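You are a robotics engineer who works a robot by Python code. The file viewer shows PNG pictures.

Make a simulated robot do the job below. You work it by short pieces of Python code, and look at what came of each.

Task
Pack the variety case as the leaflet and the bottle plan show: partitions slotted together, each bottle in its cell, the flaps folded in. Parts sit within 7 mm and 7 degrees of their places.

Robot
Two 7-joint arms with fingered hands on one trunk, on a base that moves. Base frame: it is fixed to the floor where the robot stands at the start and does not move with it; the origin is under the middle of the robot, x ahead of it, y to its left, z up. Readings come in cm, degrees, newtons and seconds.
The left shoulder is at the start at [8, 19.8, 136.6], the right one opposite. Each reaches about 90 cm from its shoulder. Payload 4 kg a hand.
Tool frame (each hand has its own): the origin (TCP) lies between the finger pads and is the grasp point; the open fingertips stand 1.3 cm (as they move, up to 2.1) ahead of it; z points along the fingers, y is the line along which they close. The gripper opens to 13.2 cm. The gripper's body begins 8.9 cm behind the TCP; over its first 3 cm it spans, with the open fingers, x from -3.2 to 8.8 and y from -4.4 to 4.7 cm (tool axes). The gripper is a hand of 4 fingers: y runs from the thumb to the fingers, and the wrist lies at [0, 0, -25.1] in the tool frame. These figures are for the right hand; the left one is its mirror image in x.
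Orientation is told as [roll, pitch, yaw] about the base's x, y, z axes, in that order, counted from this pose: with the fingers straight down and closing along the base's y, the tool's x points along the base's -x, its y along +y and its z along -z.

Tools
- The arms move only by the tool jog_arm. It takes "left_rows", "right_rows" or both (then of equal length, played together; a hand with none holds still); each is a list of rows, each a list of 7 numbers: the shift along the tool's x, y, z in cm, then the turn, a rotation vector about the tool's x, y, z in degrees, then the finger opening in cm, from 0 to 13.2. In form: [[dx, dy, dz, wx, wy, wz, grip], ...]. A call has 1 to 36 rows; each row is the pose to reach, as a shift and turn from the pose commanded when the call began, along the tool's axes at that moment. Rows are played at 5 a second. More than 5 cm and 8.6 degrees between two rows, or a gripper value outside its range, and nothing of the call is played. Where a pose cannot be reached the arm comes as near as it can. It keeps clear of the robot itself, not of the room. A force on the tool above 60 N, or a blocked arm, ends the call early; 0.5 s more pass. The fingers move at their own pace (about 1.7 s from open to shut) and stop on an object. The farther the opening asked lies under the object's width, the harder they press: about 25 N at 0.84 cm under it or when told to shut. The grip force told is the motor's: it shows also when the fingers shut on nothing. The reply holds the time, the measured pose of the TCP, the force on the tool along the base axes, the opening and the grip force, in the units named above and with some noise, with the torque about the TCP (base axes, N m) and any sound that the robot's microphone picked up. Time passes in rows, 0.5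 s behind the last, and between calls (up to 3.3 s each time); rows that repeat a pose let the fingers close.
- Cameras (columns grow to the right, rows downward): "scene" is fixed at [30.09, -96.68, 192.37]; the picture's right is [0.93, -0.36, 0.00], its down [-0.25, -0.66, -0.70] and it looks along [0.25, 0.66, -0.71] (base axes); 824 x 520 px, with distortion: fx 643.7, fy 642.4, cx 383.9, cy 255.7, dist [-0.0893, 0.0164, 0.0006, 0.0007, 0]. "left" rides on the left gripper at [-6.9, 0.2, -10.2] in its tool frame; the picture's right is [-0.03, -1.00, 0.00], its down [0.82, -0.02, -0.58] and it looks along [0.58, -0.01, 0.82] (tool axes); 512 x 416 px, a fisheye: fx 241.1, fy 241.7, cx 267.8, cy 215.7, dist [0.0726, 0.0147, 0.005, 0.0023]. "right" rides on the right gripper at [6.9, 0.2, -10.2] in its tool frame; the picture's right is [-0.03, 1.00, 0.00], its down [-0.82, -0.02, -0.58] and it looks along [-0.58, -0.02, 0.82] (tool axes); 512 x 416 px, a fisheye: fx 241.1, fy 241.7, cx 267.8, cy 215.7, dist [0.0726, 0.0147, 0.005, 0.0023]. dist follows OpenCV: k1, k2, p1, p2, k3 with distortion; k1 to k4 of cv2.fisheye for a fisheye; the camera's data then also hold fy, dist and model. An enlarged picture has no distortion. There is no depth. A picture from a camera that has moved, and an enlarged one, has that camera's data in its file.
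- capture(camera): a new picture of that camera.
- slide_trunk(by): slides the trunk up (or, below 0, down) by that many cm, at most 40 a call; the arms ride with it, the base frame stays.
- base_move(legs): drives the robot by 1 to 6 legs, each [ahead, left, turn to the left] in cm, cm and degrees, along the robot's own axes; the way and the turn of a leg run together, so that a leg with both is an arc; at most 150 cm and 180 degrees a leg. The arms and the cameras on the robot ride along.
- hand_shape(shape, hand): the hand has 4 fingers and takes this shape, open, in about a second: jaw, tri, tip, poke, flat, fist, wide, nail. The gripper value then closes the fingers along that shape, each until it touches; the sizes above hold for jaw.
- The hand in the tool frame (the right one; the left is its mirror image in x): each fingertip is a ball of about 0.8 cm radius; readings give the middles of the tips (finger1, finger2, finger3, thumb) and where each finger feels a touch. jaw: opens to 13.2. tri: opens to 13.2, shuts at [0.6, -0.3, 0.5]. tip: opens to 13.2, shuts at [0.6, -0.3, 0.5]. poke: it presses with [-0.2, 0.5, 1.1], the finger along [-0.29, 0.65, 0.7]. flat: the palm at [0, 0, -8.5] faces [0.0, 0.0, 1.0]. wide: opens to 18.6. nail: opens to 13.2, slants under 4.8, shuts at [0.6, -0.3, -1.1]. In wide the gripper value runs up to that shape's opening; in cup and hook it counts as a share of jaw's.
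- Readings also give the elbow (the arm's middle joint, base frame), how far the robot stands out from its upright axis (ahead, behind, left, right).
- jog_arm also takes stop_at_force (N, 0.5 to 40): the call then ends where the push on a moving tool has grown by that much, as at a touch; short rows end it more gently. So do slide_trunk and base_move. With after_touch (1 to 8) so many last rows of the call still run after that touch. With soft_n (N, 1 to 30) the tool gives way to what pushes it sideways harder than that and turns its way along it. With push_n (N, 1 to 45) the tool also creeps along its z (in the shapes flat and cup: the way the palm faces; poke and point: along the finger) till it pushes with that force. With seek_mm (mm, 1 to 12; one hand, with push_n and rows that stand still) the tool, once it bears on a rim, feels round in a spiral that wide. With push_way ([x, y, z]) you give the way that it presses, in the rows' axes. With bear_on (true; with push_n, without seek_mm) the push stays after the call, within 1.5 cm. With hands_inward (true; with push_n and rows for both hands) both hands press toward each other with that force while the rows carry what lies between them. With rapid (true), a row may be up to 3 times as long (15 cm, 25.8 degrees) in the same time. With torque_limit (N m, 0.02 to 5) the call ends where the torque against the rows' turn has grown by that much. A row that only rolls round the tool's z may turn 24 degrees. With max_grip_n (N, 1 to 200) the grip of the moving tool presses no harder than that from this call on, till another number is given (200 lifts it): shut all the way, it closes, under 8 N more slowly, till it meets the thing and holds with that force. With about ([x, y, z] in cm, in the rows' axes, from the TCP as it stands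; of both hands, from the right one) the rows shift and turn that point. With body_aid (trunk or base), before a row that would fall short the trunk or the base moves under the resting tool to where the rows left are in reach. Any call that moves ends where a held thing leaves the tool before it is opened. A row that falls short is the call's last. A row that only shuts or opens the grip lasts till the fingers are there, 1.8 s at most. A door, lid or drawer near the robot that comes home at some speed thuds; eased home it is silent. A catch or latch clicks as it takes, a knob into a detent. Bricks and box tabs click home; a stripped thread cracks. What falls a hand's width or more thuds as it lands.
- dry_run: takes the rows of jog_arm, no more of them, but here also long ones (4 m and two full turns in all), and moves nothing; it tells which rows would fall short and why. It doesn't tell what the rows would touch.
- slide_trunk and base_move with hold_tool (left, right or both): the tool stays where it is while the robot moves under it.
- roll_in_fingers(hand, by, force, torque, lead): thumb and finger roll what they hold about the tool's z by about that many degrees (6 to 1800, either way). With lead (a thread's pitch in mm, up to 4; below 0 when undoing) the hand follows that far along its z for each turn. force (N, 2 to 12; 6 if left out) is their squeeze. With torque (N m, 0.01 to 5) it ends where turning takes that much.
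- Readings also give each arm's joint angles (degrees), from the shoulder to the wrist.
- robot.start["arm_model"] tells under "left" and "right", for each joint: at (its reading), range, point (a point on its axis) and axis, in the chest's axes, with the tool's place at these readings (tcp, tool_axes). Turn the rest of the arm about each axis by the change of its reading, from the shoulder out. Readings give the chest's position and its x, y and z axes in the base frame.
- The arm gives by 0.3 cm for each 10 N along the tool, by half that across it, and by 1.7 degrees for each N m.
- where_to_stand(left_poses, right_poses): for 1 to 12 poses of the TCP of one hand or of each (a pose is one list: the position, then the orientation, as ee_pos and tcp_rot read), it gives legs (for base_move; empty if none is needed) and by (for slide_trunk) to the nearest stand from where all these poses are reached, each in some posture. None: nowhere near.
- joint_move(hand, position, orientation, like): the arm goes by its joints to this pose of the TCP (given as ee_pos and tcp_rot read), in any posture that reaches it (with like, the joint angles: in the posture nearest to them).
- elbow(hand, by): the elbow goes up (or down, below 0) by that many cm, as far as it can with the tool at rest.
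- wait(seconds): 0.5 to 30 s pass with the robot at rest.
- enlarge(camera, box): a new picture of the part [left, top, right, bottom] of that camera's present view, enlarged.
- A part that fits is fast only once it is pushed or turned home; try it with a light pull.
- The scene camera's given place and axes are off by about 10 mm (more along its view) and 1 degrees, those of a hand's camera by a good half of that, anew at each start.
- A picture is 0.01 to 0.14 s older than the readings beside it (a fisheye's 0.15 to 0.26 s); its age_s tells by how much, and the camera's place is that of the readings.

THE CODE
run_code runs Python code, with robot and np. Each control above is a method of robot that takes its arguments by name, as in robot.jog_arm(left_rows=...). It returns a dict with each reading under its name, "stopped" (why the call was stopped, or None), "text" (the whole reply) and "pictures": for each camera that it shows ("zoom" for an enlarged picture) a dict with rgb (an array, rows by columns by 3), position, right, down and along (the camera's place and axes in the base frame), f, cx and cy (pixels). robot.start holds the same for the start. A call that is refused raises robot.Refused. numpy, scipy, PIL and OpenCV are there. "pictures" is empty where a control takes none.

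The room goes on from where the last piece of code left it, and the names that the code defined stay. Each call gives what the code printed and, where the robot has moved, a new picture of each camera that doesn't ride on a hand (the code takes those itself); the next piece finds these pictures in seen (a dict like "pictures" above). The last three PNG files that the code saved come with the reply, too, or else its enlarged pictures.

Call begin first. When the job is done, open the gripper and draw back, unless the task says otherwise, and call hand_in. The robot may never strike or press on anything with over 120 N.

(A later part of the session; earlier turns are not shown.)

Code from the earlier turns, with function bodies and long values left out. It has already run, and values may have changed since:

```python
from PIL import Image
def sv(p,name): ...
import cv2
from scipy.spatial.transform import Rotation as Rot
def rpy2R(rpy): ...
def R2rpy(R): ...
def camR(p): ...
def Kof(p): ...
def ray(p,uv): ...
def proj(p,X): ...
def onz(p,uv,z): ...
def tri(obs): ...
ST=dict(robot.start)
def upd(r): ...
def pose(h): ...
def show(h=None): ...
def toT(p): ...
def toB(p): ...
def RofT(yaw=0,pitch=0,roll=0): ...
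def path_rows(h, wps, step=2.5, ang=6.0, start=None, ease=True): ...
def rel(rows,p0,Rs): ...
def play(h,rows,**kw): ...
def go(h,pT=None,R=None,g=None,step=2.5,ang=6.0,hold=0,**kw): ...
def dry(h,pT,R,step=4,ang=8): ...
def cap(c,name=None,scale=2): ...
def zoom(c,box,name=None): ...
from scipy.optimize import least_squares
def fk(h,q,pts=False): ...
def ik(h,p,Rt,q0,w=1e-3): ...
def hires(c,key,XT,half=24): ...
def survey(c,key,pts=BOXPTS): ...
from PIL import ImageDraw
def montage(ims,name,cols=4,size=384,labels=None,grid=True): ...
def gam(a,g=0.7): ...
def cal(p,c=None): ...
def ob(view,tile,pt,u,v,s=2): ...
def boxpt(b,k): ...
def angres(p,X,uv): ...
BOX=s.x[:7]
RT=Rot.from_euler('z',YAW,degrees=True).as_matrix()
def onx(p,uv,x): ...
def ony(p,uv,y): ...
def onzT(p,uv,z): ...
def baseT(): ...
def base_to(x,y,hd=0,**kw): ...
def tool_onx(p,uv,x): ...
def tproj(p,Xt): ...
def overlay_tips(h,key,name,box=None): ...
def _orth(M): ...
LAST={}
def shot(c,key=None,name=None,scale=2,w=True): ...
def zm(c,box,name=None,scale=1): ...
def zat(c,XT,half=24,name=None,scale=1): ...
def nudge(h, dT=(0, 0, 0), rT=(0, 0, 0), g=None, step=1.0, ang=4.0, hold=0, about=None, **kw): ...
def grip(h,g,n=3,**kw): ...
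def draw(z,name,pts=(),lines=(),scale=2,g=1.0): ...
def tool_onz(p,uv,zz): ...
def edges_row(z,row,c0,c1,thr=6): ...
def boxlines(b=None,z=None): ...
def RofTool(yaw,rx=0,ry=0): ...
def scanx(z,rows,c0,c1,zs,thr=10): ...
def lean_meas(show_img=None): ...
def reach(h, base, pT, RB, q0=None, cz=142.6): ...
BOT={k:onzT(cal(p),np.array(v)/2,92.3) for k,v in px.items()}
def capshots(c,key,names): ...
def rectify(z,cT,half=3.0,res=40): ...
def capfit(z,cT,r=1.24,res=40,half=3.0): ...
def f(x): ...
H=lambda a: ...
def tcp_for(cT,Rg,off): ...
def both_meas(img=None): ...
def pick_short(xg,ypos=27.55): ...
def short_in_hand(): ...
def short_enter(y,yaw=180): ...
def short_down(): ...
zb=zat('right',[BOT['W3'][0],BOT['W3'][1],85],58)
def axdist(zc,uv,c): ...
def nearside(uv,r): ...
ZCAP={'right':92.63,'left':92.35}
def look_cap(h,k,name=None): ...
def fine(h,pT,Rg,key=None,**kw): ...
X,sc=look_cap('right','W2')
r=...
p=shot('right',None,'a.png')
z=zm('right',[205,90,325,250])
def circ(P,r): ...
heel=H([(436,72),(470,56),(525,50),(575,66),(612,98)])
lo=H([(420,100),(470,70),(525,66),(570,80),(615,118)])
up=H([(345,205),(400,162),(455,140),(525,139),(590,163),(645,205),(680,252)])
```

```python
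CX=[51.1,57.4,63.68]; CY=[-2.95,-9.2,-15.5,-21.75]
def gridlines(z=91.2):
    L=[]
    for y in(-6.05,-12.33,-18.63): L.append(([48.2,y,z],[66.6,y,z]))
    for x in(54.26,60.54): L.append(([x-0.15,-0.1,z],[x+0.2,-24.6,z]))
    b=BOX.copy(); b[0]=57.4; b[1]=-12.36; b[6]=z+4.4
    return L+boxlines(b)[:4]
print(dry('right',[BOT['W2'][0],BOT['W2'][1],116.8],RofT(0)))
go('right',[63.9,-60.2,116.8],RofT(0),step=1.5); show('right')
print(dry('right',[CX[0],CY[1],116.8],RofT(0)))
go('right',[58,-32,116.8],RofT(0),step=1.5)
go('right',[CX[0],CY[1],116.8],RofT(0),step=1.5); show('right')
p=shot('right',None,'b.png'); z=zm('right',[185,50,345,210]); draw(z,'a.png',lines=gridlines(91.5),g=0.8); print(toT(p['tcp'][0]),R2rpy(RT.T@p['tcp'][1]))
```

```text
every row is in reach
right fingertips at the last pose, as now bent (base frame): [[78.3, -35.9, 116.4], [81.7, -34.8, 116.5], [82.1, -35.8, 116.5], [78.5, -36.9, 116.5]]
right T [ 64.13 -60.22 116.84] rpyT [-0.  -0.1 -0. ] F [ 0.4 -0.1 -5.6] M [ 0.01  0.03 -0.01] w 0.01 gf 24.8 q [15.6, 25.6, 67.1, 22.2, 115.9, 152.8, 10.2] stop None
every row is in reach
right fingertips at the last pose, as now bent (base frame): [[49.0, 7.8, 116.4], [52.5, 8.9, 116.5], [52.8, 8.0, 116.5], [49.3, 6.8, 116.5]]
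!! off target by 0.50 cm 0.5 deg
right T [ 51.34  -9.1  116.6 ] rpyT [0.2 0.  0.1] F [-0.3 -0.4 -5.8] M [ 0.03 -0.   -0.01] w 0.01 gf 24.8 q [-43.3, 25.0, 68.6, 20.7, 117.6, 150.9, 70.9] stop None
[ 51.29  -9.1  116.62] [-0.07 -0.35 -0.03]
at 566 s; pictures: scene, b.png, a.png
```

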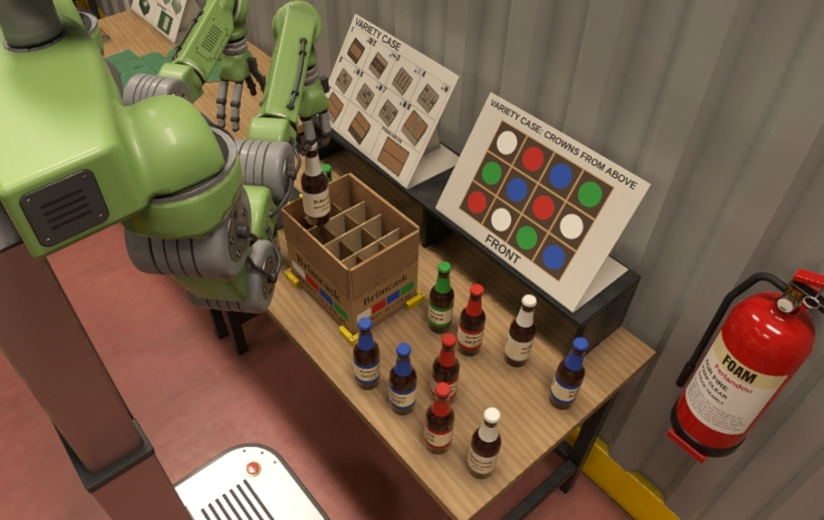

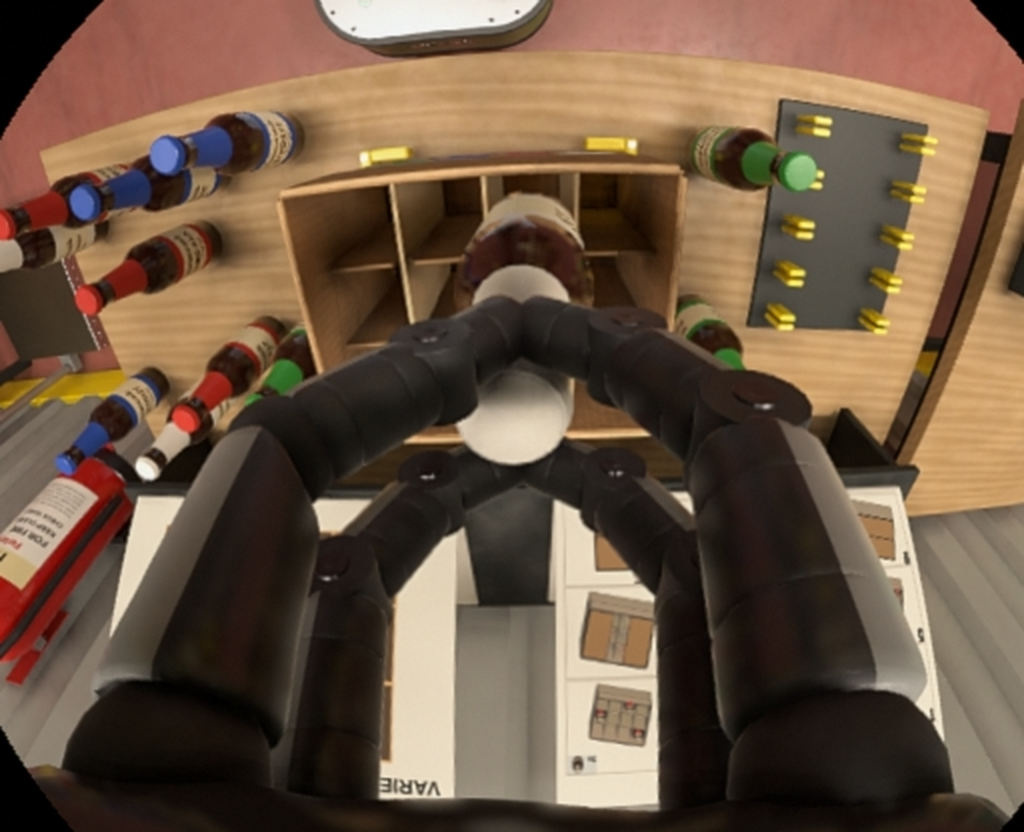

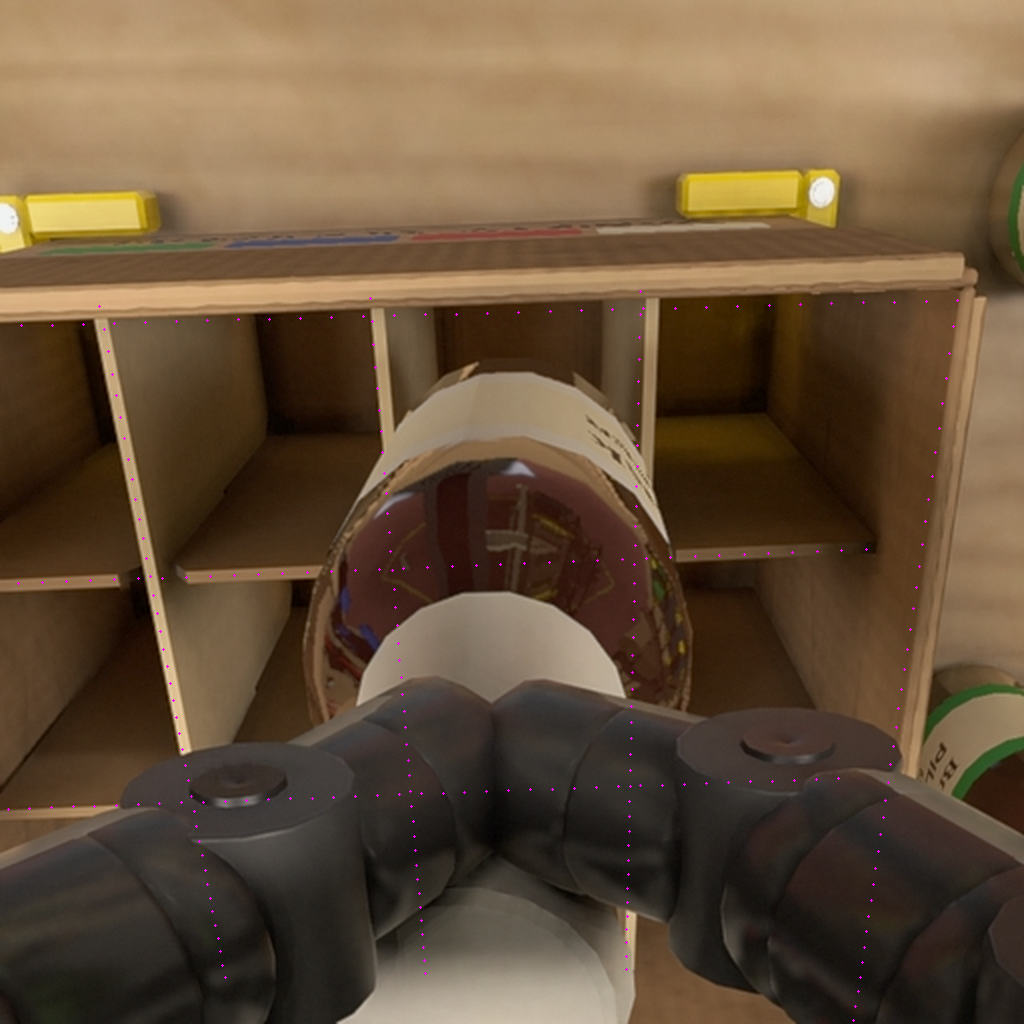

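```python
zc=cal(zb); X=np.array([72.87,-52.35,92.63]); o=toT(zc['position'])
print([round(nearside(u,2.82),2) for u in((803,520),(819,525),(900,550),(913,555),(945,562))])
ARCS=[(10.95,1.0),(11.65,0.6),(16.3,0.6),(16.95,1.0),(19.6,0.5)]
def bottle_fit(h,capT,name=None,guess=None,rng=0.9):
    # capT: crown-top centre in T; returns foot centre in T
    p=LAST[h]; z=zat(h,np.array(capT)+[0,0,-12],48); zc=cal(z); o=toT(zc['position'])
    a=cv2.GaussianBlur(np.log(z['rgb'].astype(np.float32)+20),(0,0),1.1); gx=cv2.Sobel(a,cv2.CV_32F,1,0)/8; gy=cv2.Sobel(a,cv2.CV_32F,0,1)/8
    az=np.arctan2(o[1]-capT[1],o[0]-capT[0])
    def pts(d,dth=0):
        out=[];w=[]
        for hh,ww in ARCS:
            th=az+np.radians(np.linspace(-50,50,25))+dth
            c=np.array(capT)+np.r_[d*hh/19.9,-hh]; out.append(c+2.82*np.c_[np.cos(th),np.sin(th),0*th]); w+=[ww]*25
        return np.vstack(out),np.array(w)
    d0=np.zeros(2) if guess is None else np.array(guess)
    P0,w=pts(d0); U0=proj(zc,toB(P0)); Tn=proj(zc,toB(pts(d0,0.01)[0]))-U0; Tn/=np.linalg.norm(Tn,axis=1,keepdims=True); Nn=np.c_[-Tn[:,1],Tn[:,0]]
    Jx=proj(zc,toB(pts(d0+[1,0])[0]))-U0; Jy=proj(zc,toB(pts(d0+[0,1])[0]))-U0
    g=np.arange(-rng,rng+.001,0.03); DX,DY=np.meshgrid(g,g,indexing='ij'); U=(U0[None]+DX.reshape(-1,1,1)*Jx+DY.reshape(-1,1,1)*Jy).astype(np.float32)
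    GX=cv2.remap(gx,U[...,0],U[...,1],cv2.INTER_LINEAR); GY=cv2.remap(gy,U[...,0],U[...,1],cv2.INTER_LINEAR)
    m=np.minimum(np.linalg.norm(GX*Nn[None,:,0,None]+GY*Nn[None,:,1,None],axis=2),0.12)-0.5*np.minimum(np.linalg.norm(GX*Tn[None,:,0,None]+GY*Tn[None,:,1,None],axis=2),0.12)
    S=(m*w).sum(1)/w.sum()/0.12; i=np.argmax(S); d=d0+[DX.ravel()[i],DY.ravel()[i]]
    im=Image.fromarray(gam(z['rgb'],0.8)); dr=ImageDraw.Draw(im)
    for u in U[i][::2]: dr.ellipse([u[0]-.8,u[1]-.8,u[0]+.8,u[1]+.8],fill=(0,255,255))
    if name: im.save(name)
    return np.array(capT)+np.r_[d,-19.9],S[i],np.asarray(im)
P,Rt=p['tcp']; capT=toT(P+Rt@np.array([0.1,-0.18,-0.75]))
F,sc,_=bottle_fit('right',capT,'a.png'); print(capT,F,sc,(toB(F)-P)@Rt)
```

```text
[np.float64(-10.76), np.float64(-11.56), np.float64(-16.32), np.float64(-17.22), np.float64(-19.63)]
[ 51.19  -9.28 117.37] [51.49 -9.07 97.47] 0.5180907613484158 [-0.08  0.05 19.15]
at 566 s; pictures: a.png
```

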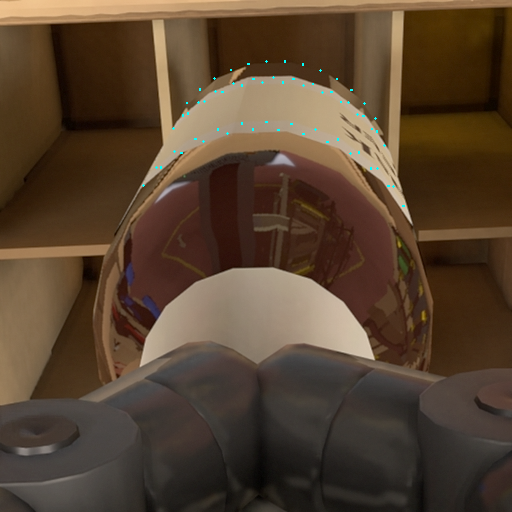

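```python
ARCS=[(10.8,1.0),(11.55,0.6),(16.3,0.6),(17.15,1.0),(19.6,0.5)]
BH={'cap':np.array([0.1,-0.18,-0.75]),'bot':np.array([-0.06,0.03,19.15])}
def upright(Rn):
    a=Rn@(BH['bot']-BH['cap']); a/=np.linalg.norm(a); v=np.cross(a,[0,0,-1.]); return Rot.from_rotvec(v).as_matrix()@Rn
def foot_to(h,F,Rn,**kw):
    Rg=upright(Rn); return fine(h,np.array(F)-toT(Rg@BH['bot']),Rg,**kw)
def foot(h):
    P,Rt=LAST[h]['tcp']; return toT(P+Rt@BH['bot']),toT(P+Rt@BH['cap'])
foot_to('right',[51.15,-9.05,96.8],RofT(0),step=0.3); shot('right'); print(foot('right'))
nudge('right',(0,0,-4.8),step=0.3,stop_at_force=3); show('right')
if not ST['stopped']:
    foot_to('right',[51.12,-9.05,91.8],RofT(0),step=0.3); shot('right'); print(foot('right'))
    nudge('right',(0,0,-3),step=0.15,stop_at_force=3); show('right')
p=shot('right',None,'b.png'); print(foot('right'))
```

```text
(array([51.13, -9.17, 96.75]), array([ 51.12,  -9.16, 116.65]))
right T [ 51.27  -9.05 111.26] rpyT [-0.6  0.4 -0.2] F [-0.3 -0.5 -4.4] M [0.03 0.01 0.  ] w 0.01 gf 25.0 q [-43.7, 22.6, 59.5, 28.6, 122.3, 144.7, 76.2] stop None
(array([51.05, -8.99, 91.68]), array([ 51.01,  -8.98, 111.58]))
right T [ 51.25  -9.   107.92] rpyT [-0.7  0.4  0.1] F [-1.1 -0.9 -4. ] M [ 0.    0.04 -0.01] w 0.01 gf 25.0 q [-43.9, 21.7, 53.9, 32.8, 125.9, 139.9, 80.0] stop None
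(array([51.2 , -9.07, 88.72]), array([ 51.18,  -9.06, 108.62]))
at 578 s; pictures: scene, b.png
```

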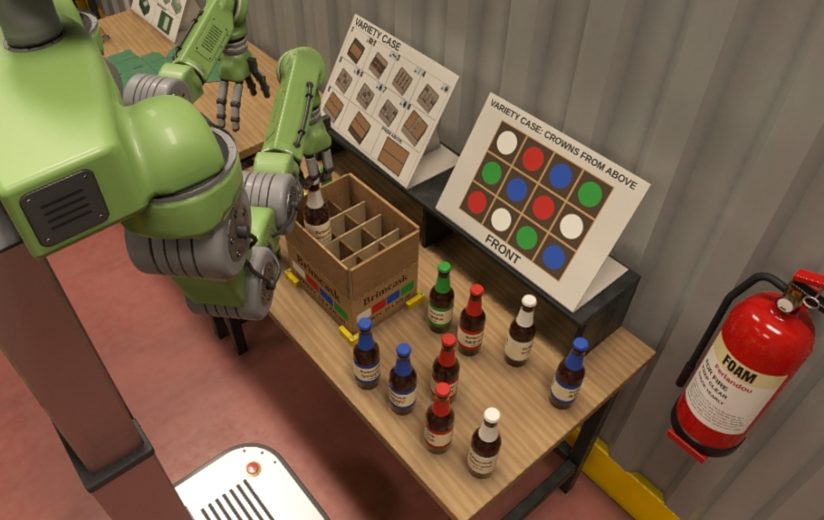

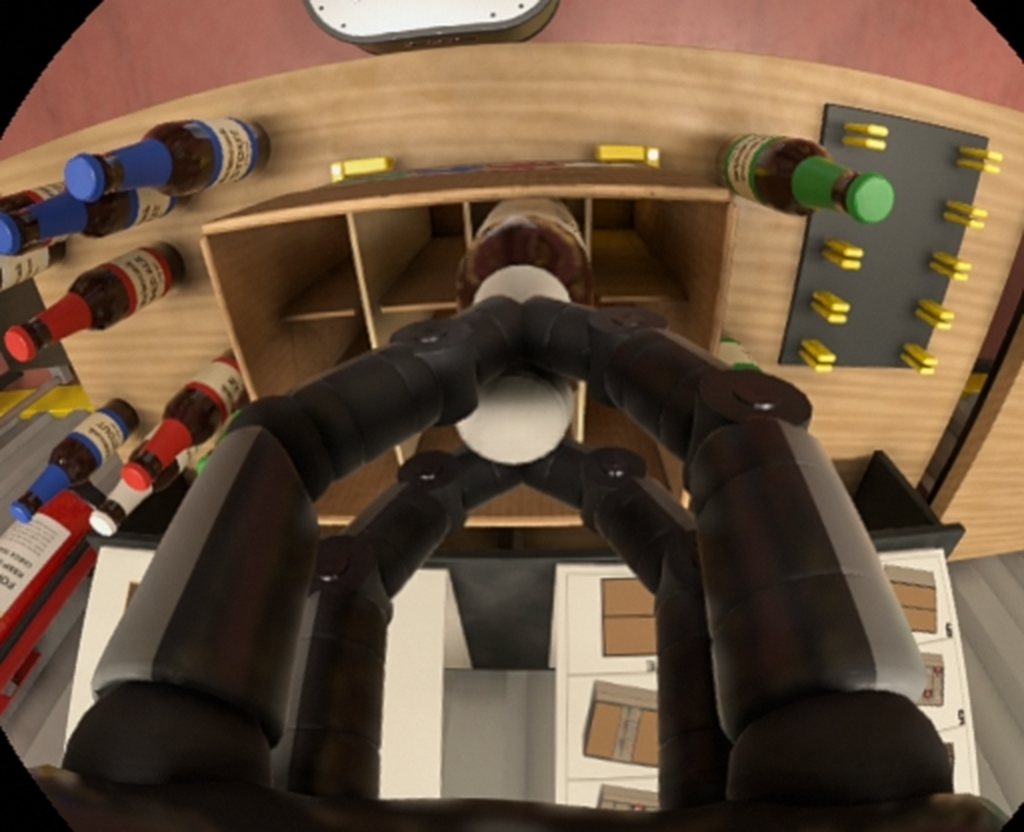

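```python
nudge('right',(0,0,-14),step=0.45,stop_at_force=3.5); show('right')
if not ST['stopped']:
    nudge('right',(0,0,-2.6),step=0.12,stop_at_force=3.0); show('right')
r=upd(robot.wait(seconds=0.6)); print(r['right_mean force'],r.get('right_touch'))
p=shot('right',None,'b.png'); print(foot('right'))
zat('scene',[51.1,-9.1,94],45,'c.png')
```

```text
right T [51.17 -8.95 93.74] rpyT [-0.7  0.4  0.1] F [ 0.2  0.2 -4.5] M [-0.01 -0.02 -0.01] w 0.01 gf 25.6 q [-43.9, 24.9, 29.7, 38.1, 142.1, 114.2, 96.2] stop None
STOPPED: stopped in row 15 (right hand): the force on the tool changed by as much as was asked; the commanded pose now lies on the row's line, as far along as the tool got
right T [51.2  -8.95 92.58] rpyT [-0.6  0.5 -0.1] F [-0.3 -0.1 -4.6] M [-0.04  0.04  0.02] w 0.01 gf 25.1 q [-43.8, 25.8, 27.4, 37.7, 143.5, 111.6, 97.5] stop stopped in row 15 (right hand): the force on the tool changed by as much as was asked; the commanded pose now lies on the row's line, as far along as the tool got
[0.15, 0.11, -4.78] None
(array([51.08, -9.05, 73.69]), array([51.07, -9.04, 93.59]))
at 589 s; pictures: scene, b.png, c.png
```

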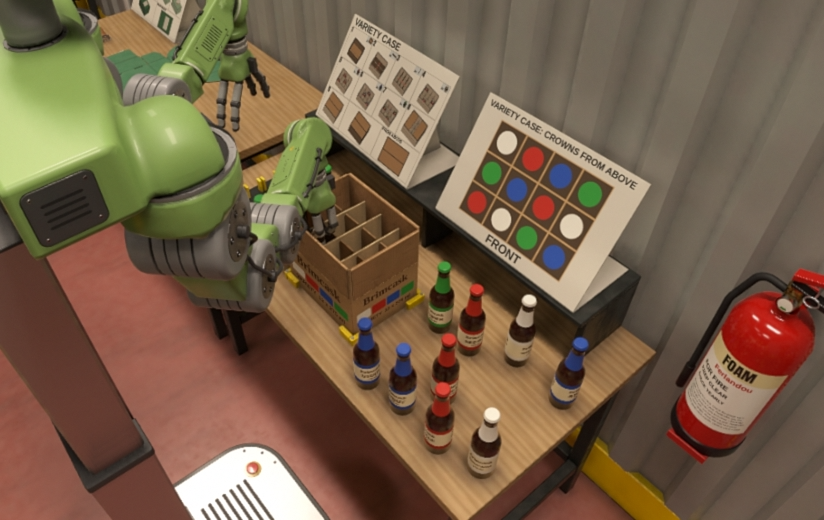

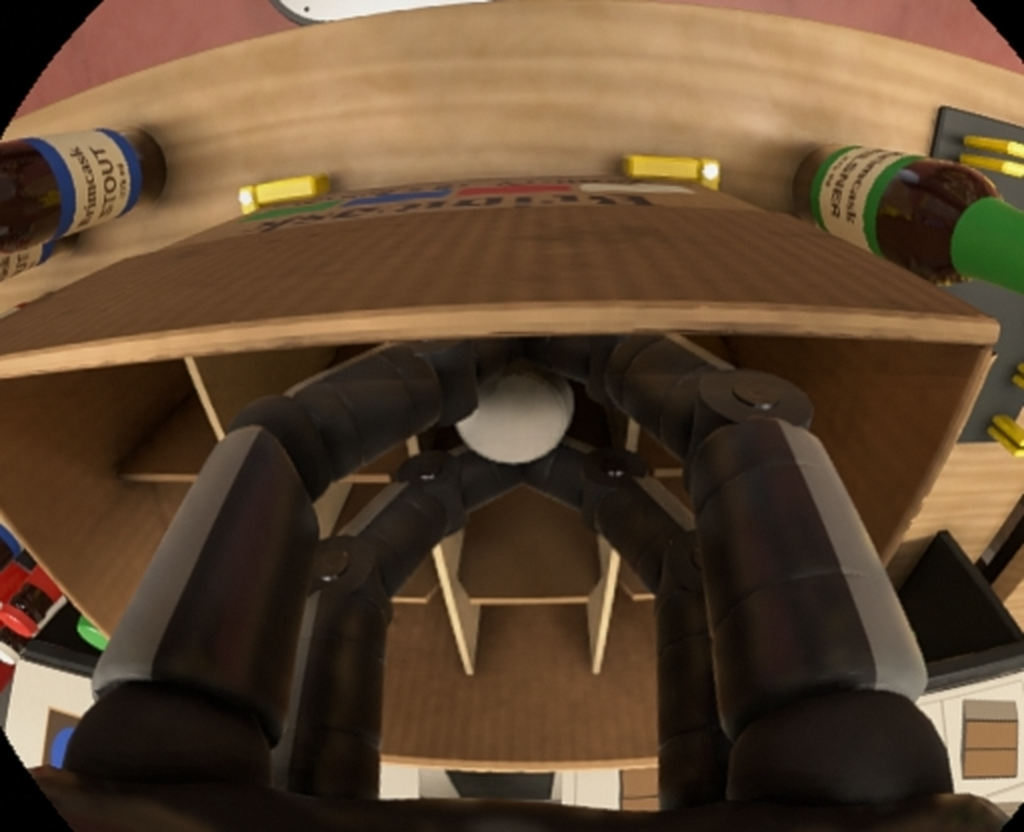

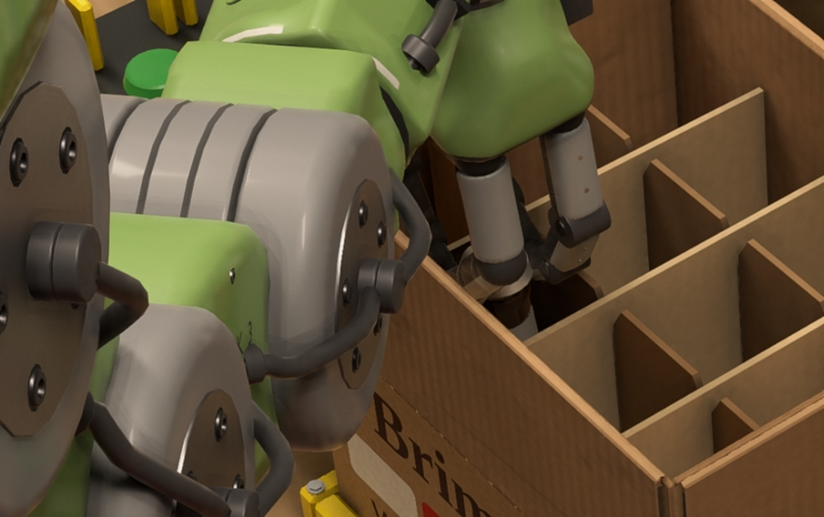

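```python
for i in range(6):
    r=nudge('right',(0,0,-0.1),step=0.1,hold=4); F=toT(r['right_mean force']); print(toT(r['right_ee_pos'])[2].round(2),F,toT(r['right_moment']),r.get('right_touch'))
    if F[2]>0: break
```

```text
92.42 [-0.23 -0.08 -4.69] [-0.03  0.02  0.  ] None
92.43 [0.54 0.21 0.67] [ 0.    0.01 -0.02] None
at 592 s; pictures: scene
```

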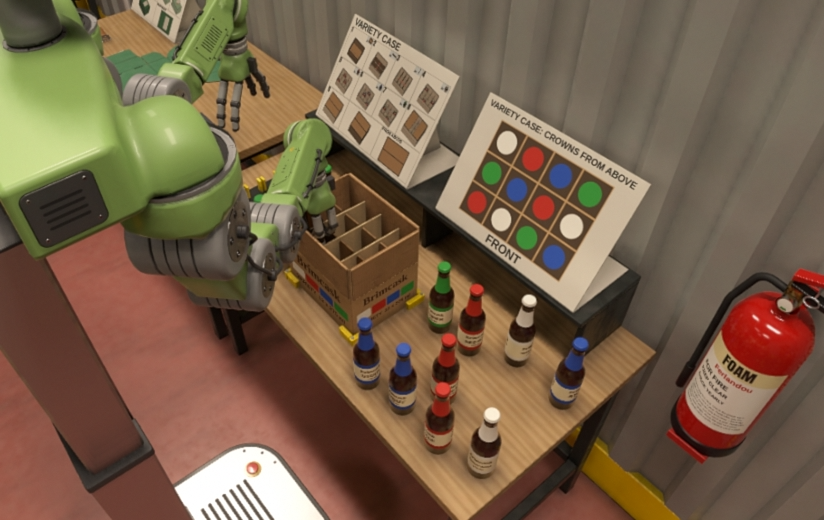

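```python
r=grip('right',2.2,n=4); print(r['right_fingertips'],r['right_mean force'])
nudge('right',(0,0,3),step=0.3,stop_at_force=3); show('right')
go('right',[53,-9.1,106],RofT(0),step=1.5,g=2.2)
grip('right',9)
p=shot('right',None,'b.png'); z=zat('right',[51.1,-9.1,93.15],30); X,sc,v=capfit(z,np.array([51.1,-9.1,93.15])); print(X,sc)
```

```text
[[1.8, 1.68, 0.58], [-1.81, 1.69, 0.56], [-1.83, -1.74, 0.44], [1.92, -1.82, 0.46]] [-0.23, 0.43, -0.02]
STOPPED: stopped in row 4 (right hand): the force on the tool changed by as much as was asked; the commanded pose now lies on the row's line, as far along as the tool got
right T [51.18 -8.85 93.29] rpyT [-0.5  0.5 -0.1] F [ 0.2  0.3 -3.2] M [0.08 0.01 0.01] w 2.19 gf 0.6 q [-43.8, 25.3, 28.4, 38.3, 142.8, 113.0, 96.8] stop stopped in row 4 (right hand): the force on the tool changed by as much as was asked; the commanded pose now lies on the row's line, as far along as the tool got
[50.99 -9.54 93.15] 0.84552985
at 603 s; pictures: scene, b.png
```

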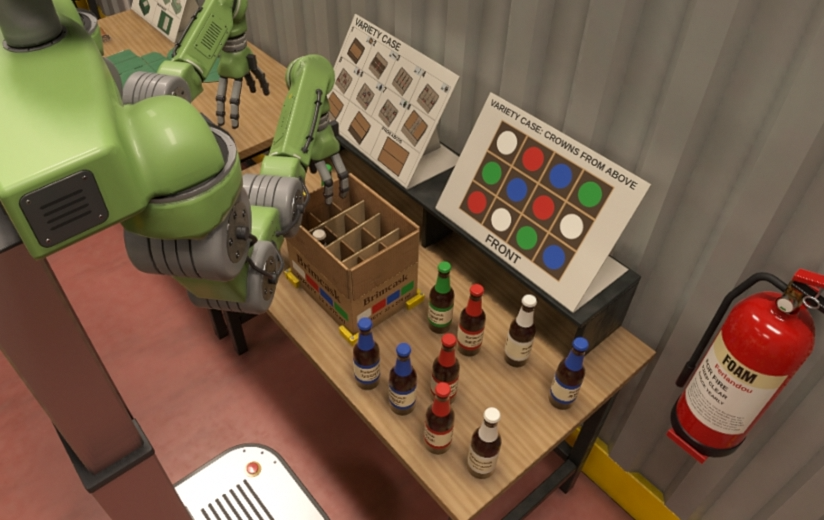

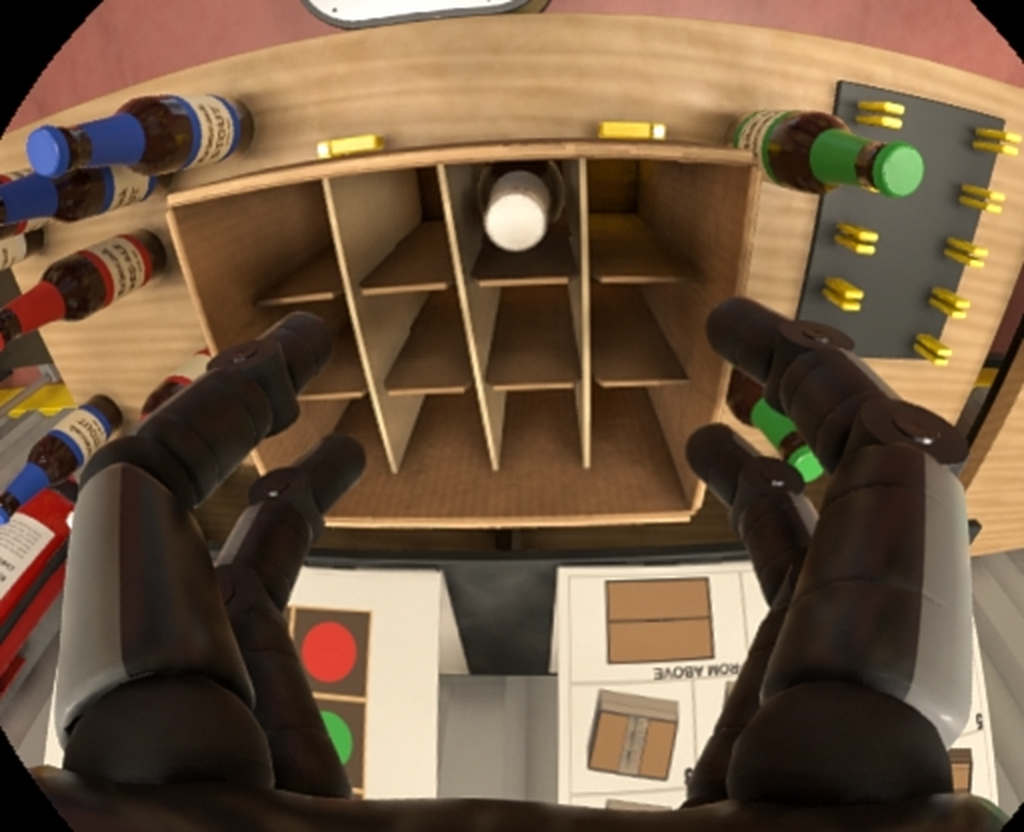

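```python
z=zm('right',[150,60,370,280]); draw(z,'a.png',lines=gridlines(91.5),g=0.8); print(toT(p['tcp'][0]))
```

```text
[ 52.98  -9.02 105.96]
at 603 s; pictures: a.png
```

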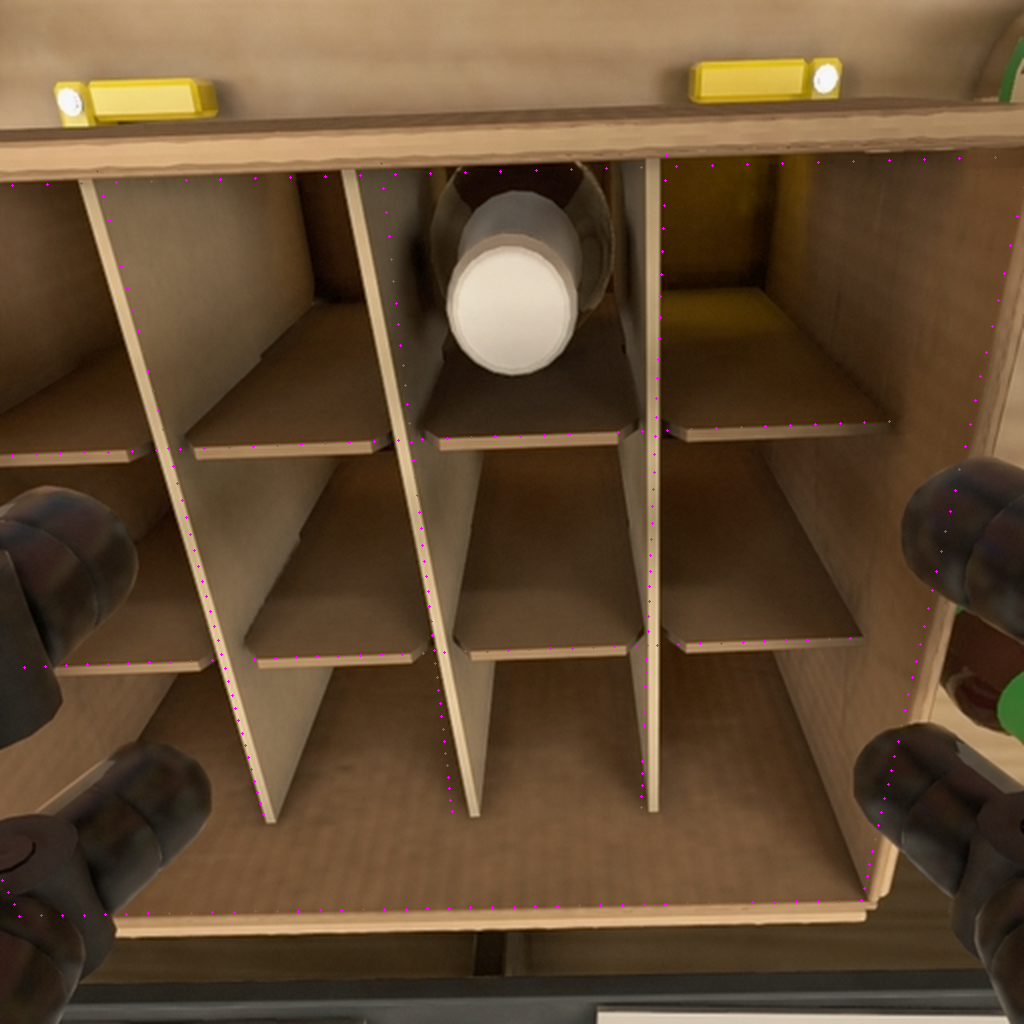

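```python
GRID={'S0':[-6.05,0.],'S1':[-12.33,0.],'S2':[-18.63,0.],'L0':[54.28,-0.014],'L1':[60.56,-0.014]}
def gline(k,s):  # point on partition k at along-coordinate s
    a,b=GRID[k]; return (np.c_[s,a+b*(s-57.4)] if k[0]=='S' else np.c_[a+b*(s+12.36),s])
def grid_fit(h,name=None,box=None):
    zt=91.5 if h=='right' else 91.2; p=LAST[h]
    uv=proj(cal(p),toB([[48,0.3,zt],[48,-25,zt],[67,0.3,zt],[67,-25,zt],[57.4,0.3,zt],[57.4,-25,zt],[48,-12,zt],[67,-12,zt]]))
    b=[max(0,uv[:,0].min()),max(0,uv[:,1].min()),min(512,uv[:,0].max()),min(416,uv[:,1].max())]
    z=zm(h,b); zc=cal(z); a=cv2.GaussianBlur(np.log(z['rgb'].astype(np.float32).mean(2)+15),(0,0),0.7)
    def samp(XY):
        U=proj(zc,toB(np.c_[XY,np.full(len(XY),zt)])).astype(np.float32); return cv2.remap(a,U[None,:,0],U[None,:,1],cv2.INTER_LINEAR,borderValue=0)[0]
    out={}
    for k in GRID:
        isS=k[0]=='S'; s=np.linspace(48.6,66.2,60) if isS else np.linspace(-24.2,-0.5,80); c0=57.4 if isS else -12.36; Lh=9 if isS else 12
        nom={'S0':-6.08,'S1':-12.36,'S2':-18.64,'L0':54.26,'L1':60.54}[k]
        off=np.arange(-1.4,1.401,0.025); V=np.array([samp(np.c_[s,np.full(len(s),nom+o)] if isS else np.c_[np.full(len(s),nom+o),s]) for o in off])
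        n=len(off); Rr=np.full(V.shape,0.); 
        Rr[10:-10]=np.clip(np.minimum((V[7:-13]+V[10:-10])/2-V[:-20],(V[13:-7]+V[10:-10])/2-V[20:]),0,0.3)
        best=(-1,0,0)
        for e in np.arange(-0.9,0.901,0.025):
            for m in np.arange(-0.5,0.501,0.025):
                idx=np.clip(np.round((m+e*(s-c0)/Lh+1.4)/0.025).astype(int),0,n-1); sc=Rr[idx,np.arange(len(s))].mean()
                if sc>best[0]: best=(sc,m,e)
        if best[0]>0.06: GRID[k]=[nom+best[1],best[2]/Lh]
        out[k]='%+.2f %+.1fdeg s%.2f'%(best[1],np.degrees(best[2]/Lh),best[0]/0.3)
    print(out)
    L=[]
    for k in GRID:
        e=gline(k,np.array([48.2,66.6]) if k[0]=='S' else np.array([-24.6,-0.1])); L.append((np.r_[e[0],zt],np.r_[e[1],zt]))
    if name: draw(z,name,lines=L,g=0.8)
    return z
WALL={'F':48.12,'B':66.68,'L':0.07,'R':-24.78}
def cell(r,c):
    x,y=CX[r],CY[c]
    yl=WALL['L'] if c==0 else gline('S%d'%(c-1),np.array([x]))[0,1]-0.15
    yr=WALL['R'] if c==3 else gline('S%d'%c,np.array([x]))[0,1]+0.15
    xf=WALL['F'] if r==0 else gline('L%d'%(r-1),np.array([y]))[0,0]+0.15
    xb=WALL['B'] if r==2 else gline('L%d'%r,np.array([y]))[0,0]-0.15
    return np.array([(xf+xb)/2,(yl+yr)/2]),np.array([xb-xf,yl-yr])
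def cells():
    for r in(2,1,0): print(' | '.join('%.2f %.2f (%.2f x %.2f)'%(*cell(r,c)[0],*cell(r,c)[1]) for c in range(4)))
go('right',[58,-12.4,107],RofT(0),step=1.5,g=13.2,hold=4)
shot('right'); grid_fit('right','a.png'); cells()
```

```text
{'S0': '+0.03 +1.6deg s1.00', 'S1': '-0.02 +4.0deg s1.00', 'S2': '-0.07 +1.0deg s1.00', 'L0': '+0.08 -0.6deg s0.85', 'L1': '+0.10 -1.1deg s0.78'}
63.65 -2.83 (6.07 x 5.80) | 63.71 -8.91 (5.95 x 5.77) | 63.76 -15.28 (5.83 x 6.36) | 63.82 -21.77 (5.71 x 6.02)
57.35 -2.92 (5.93 x 5.97) | 57.44 -9.22 (5.98 x 6.03) | 57.53 -15.55 (6.03 x 6.03) | 57.62 -21.82 (6.08 x 5.92)
51.10 -3.00 (5.97 x 6.15) | 51.14 -9.53 (6.03 x 6.29) | 51.17 -15.82 (6.10 x 5.70) | 51.20 -21.88 (6.16 x 5.81)
at 606 s; pictures: scene, a.png
```

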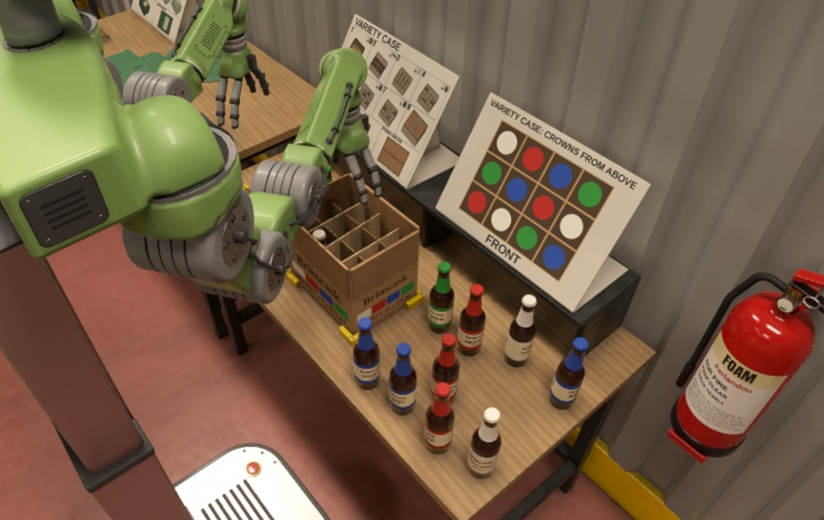

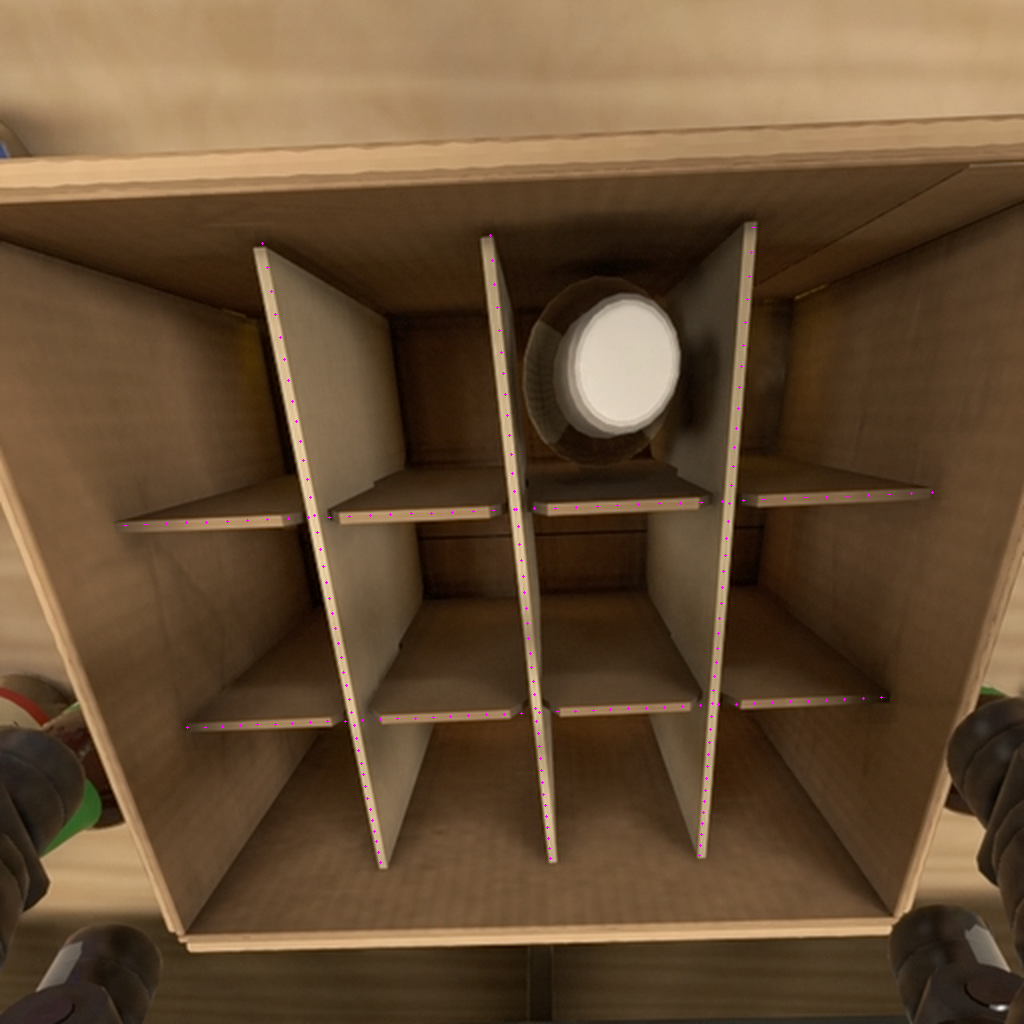

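```python
go('right',[57.5,-12.4,98],RofT(3),step=1.5,g=2.0,hold=6)
fine('right',[57.5,-12.38,94],RofT(3),step=0.7)
fine('right',[57.5,-12.38,90.9],RofT(3),step=0.3,stop_at_force=3); show('right')
if not ST['stopped']:
    grip('right',0.7,max_grip_n=10); r=grip('right',0.0,n=5,max_grip_n=10); print(r['right_width'],r.get('right_touch'))
    nudge('right',(0,0,0),(0,0,-3.5),ang=0.4,hold=3); show('right')
    p=shot('right',None,'b.png')
    grip('right',0.0,n=2,max_grip_n=3); grip('right',0.7,n=3); grip('right',1.8,n=3)
    nudge('right',(0,0,3),step=0.4,stop_at_force=3)
if not ST['stopped']:
    go('right',[58,-12.4,107],RofT(0),step=1.5); grip('right',13.2,n=3)
    shot('right'); grid_fit('right','a.png'); cells()
```

```text
right T [ 57.47 -12.25  90.99] rpyT [0.  0.  2.9] F [ 0.1 -0.7 -0.1] M [-0.02 -0.03  0.01] w 1.97 gf 0.1 q [-36.7, 37.9, 14.4, 32.2, 148.4, 101.8, 92.2] stop None
0.08 [[1.79, 0.08, 0.46], [-1.73, 0.17, 0.52], [-1.82, -0.11, 0.33], [1.84, -0.13, 0.5]]
right T [ 57.54 -12.39  90.94] rpyT [ 0.1  0.  -0.2] F [-0.3  0.2 -0.3] M [-0.01  0.03  0.01] w 0.08 gf 10.1 q [-36.6, 37.4, 14.6, 32.9, 148.4, 102.1, 95.1] stop None
{'S0': '-0.07 +1.3deg s1.00', 'S1': '-0.05 +0.2deg s1.00', 'S2': '-0.10 +1.1deg s1.00', 'L0': '+0.03 -0.8deg s0.86', 'L1': '+0.10 -1.0deg s0.78'}
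63.66 -2.90 (6.05 x 5.94) | 63.71 -9.20 (5.94 x 6.08) | 63.76 -15.51 (5.84 x 5.93) | 63.81 -21.77 (5.73 x 6.01)
57.32 -2.97 (6.04 x 6.07) | 57.41 -9.28 (6.05 x 5.95) | 57.51 -15.58 (6.06 x 6.03) | 57.61 -21.84 (6.07 x 5.89)
51.06 -3.04 (5.88 x 6.21) | 51.10 -9.36 (5.97 x 5.83) | 51.15 -15.65 (6.06 x 6.14) | 51.20 -21.90 (6.15 x 5.77)
at 630 s; pictures: scene, b.png, a.png
```

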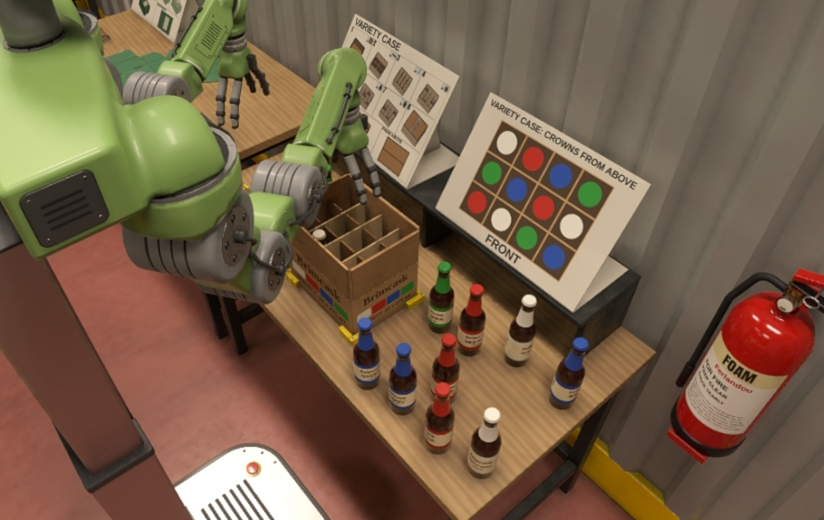

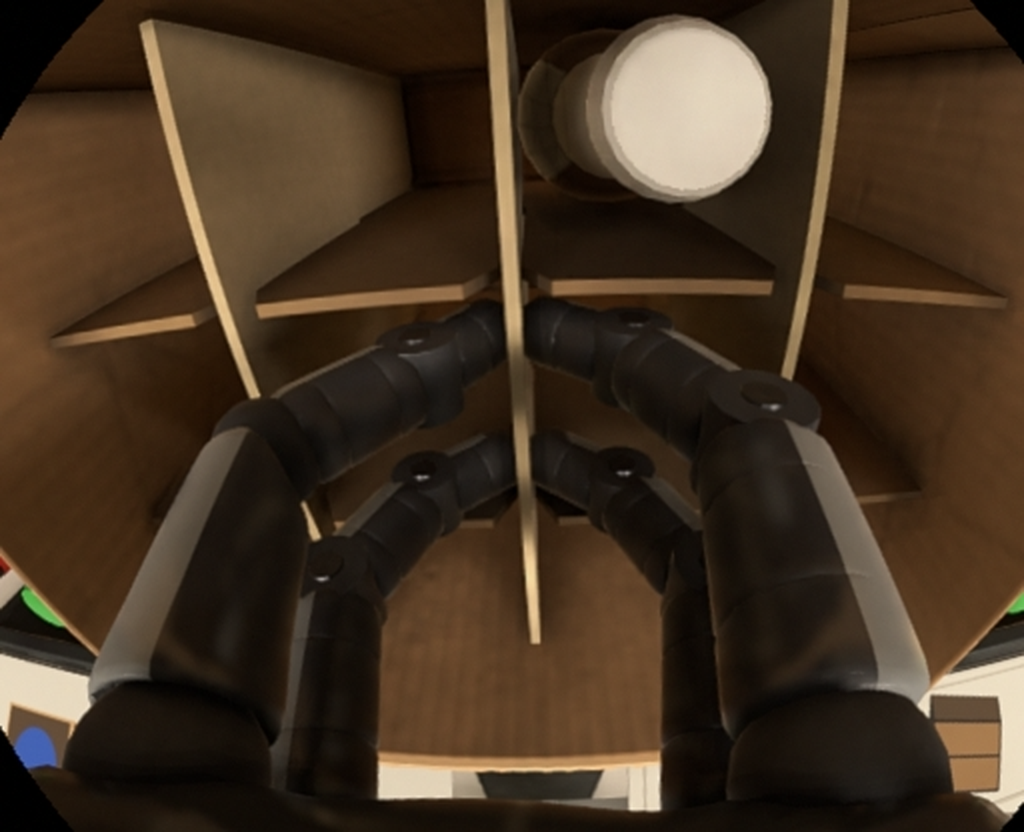

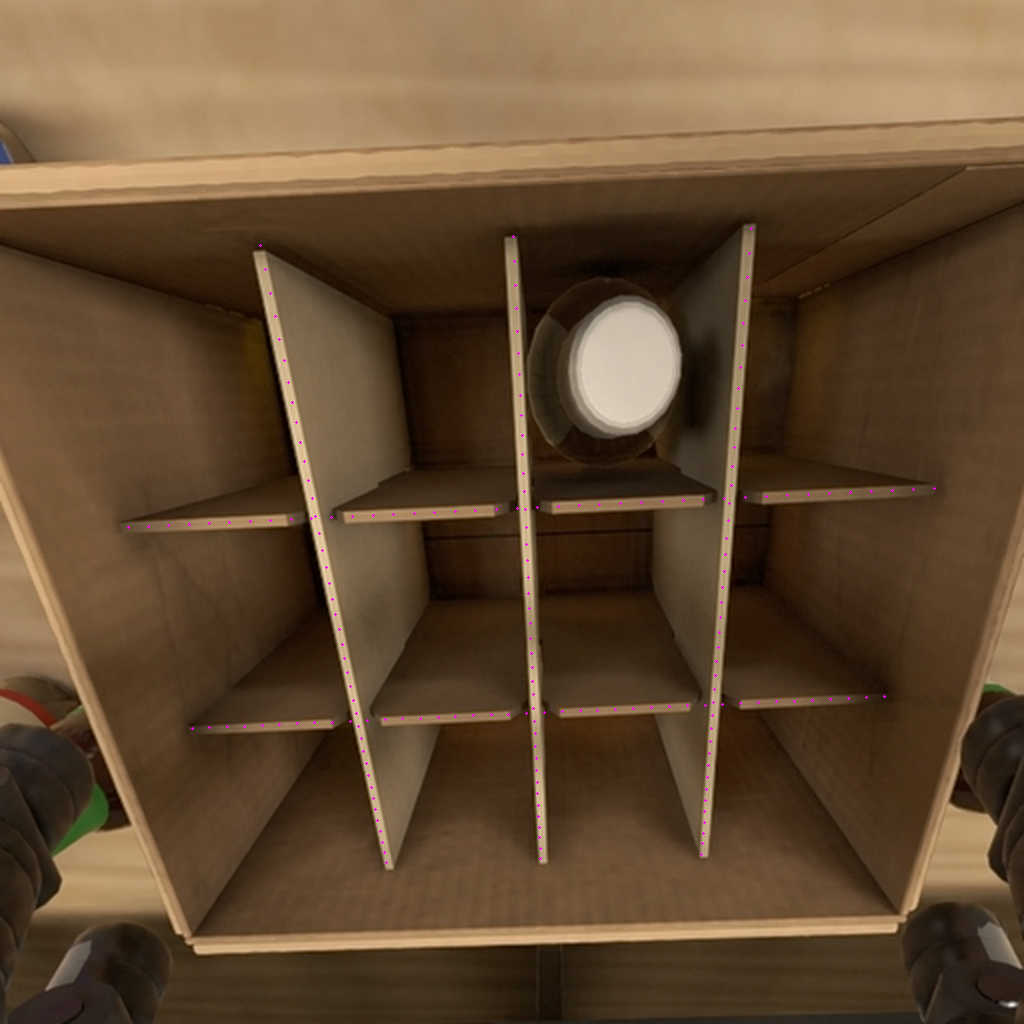

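```python
class Halt(Exception): pass
def chk():
    if ST.get('stopped'): show(); raise Halt(ST['stopped'])
def settle(s=1.0): return upd(robot.wait(seconds=s))
def pick(h,k,Rn,depth=1.25,og=4.2,zsafe=107):
    b=BOT[k]; zc=ZCAP[h]; ax=toT(Rn[:,2])
    def tcp_at(X,dz): return np.array([X[0],X[1],zc-depth+dz])-ax*0.5
    go(h,tcp_at(b,9),Rn,g=og,step=2.0); chk(); settle(0.6)
    X,sc=look_cap(h,k)
    if sc<0.5 or np.linalg.norm(X[:2]-b[:2])>0.8: raise Halt('crown fit doubtful')
    fine(h,tcp_at(X,3.5),Rn,'last',step=1.0); chk()
    fine(h,tcp_at(X,0),Rn,step=0.5,stop_at_force=4); chk()
    p=shot(h); P,Rt=p['tcp']; BH['cap']=(toB([X[0],X[1],zc])-P)@Rt; BH['bot']=(toB([X[0],X[1],zc-19.9])-P)@Rt; print('crown in tool',BH['cap'])
    grip(h,2.2,max_grip_n=10); grip(h,0.0,n=5,max_grip_n=10); r=grip(h,0.0,n=3,max_grip_n=40); print(r[h+'_gripper_force'],r[h+'_fingertips'])
    r=nudge(h,(0,0,1.5),step=0.25,hold=4); print('weight',r[h+'_mean force']); chk()
    if r[h+'_mean force'][2]>-3.8: raise Halt('bottle not carried')
def in_hand(h,name=None):
    p=shot(h); P,Rt=p['tcp']; c0=toT(P+Rt@BH['cap']); z=zat(h,c0,26); X,sc,v=capfit(z,c0,1.27,half=2.2)
    if sc>0.35 and np.linalg.norm(X-c0)<0.5: BH['cap']=(toB(X)-P)@Rt
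    else: X=c0
    F,s2,im=bottle_fit(h,X,None,guess=(toT(P+Rt@BH['bot'])-X)[:2]); BH['bot']=(toB(F)-P)@Rt
    print('in hand: crown',BH['cap'],'s %.2f'%sc,'foot',BH['bot'],'s %.2f'%s2,'lean',(F-X)[:2])
    if name: montage([v,im],name,2,512)
go('right',[60,-30,107],RofT(60),step=2.5,g=4.2)
base_to(8,-30); settle(1.5); show()
pick('right','W3',RofT(90))
in_hand('right','a.png'); shot('right',None,'b.png',w=False)
```

```text
base (array([  8.33, -30.48]), np.float64(-0.016117870033788506))
left T [ 56.39  17.46 110.51] rpyT [  0.2  -0.1 120. ] F [-0.7  0.  -0.4] M [-0.   -0.03 -0.03] w 13.17 gf 0.0 q [34.5, 7.2, 82.7, 17.5, 128.0, 137.2, -56.4] stop None
right T [ 63.32 -34.1  107.1 ] rpyT [-0.2  0.2 60.2] F [ 0.4 -0.4  0.1] M [ 0.02 -0.01  0.01] w 4.2 gf 0.0 q [-18.4, 7.8, 73.0, 24.9, 130.2, 133.9, -1.3] stop None
W3 cap [ 72.87 -52.63  92.63] score 0.84 tcp [ 72.66 -52.47 100.88] [ 0.19  0.04 89.92]
crown in tool [-0.05 -0.08 -0.75]
25.5 [[1.83, 0.54, 0.3], [-1.79, 0.55, 0.39], [-1.85, -0.39, 0.36], [1.87, -0.49, 0.5]]
weight [0.25, 0.12, -4.34]
in hand: crown [ 0.04 -0.04 -0.75] s 0.65 foot [ 0.13 -0.01 19.15] s 0.50 lean [-0.03  0.  ]
at 651 s; pictures: scene, a.png, b.png
```

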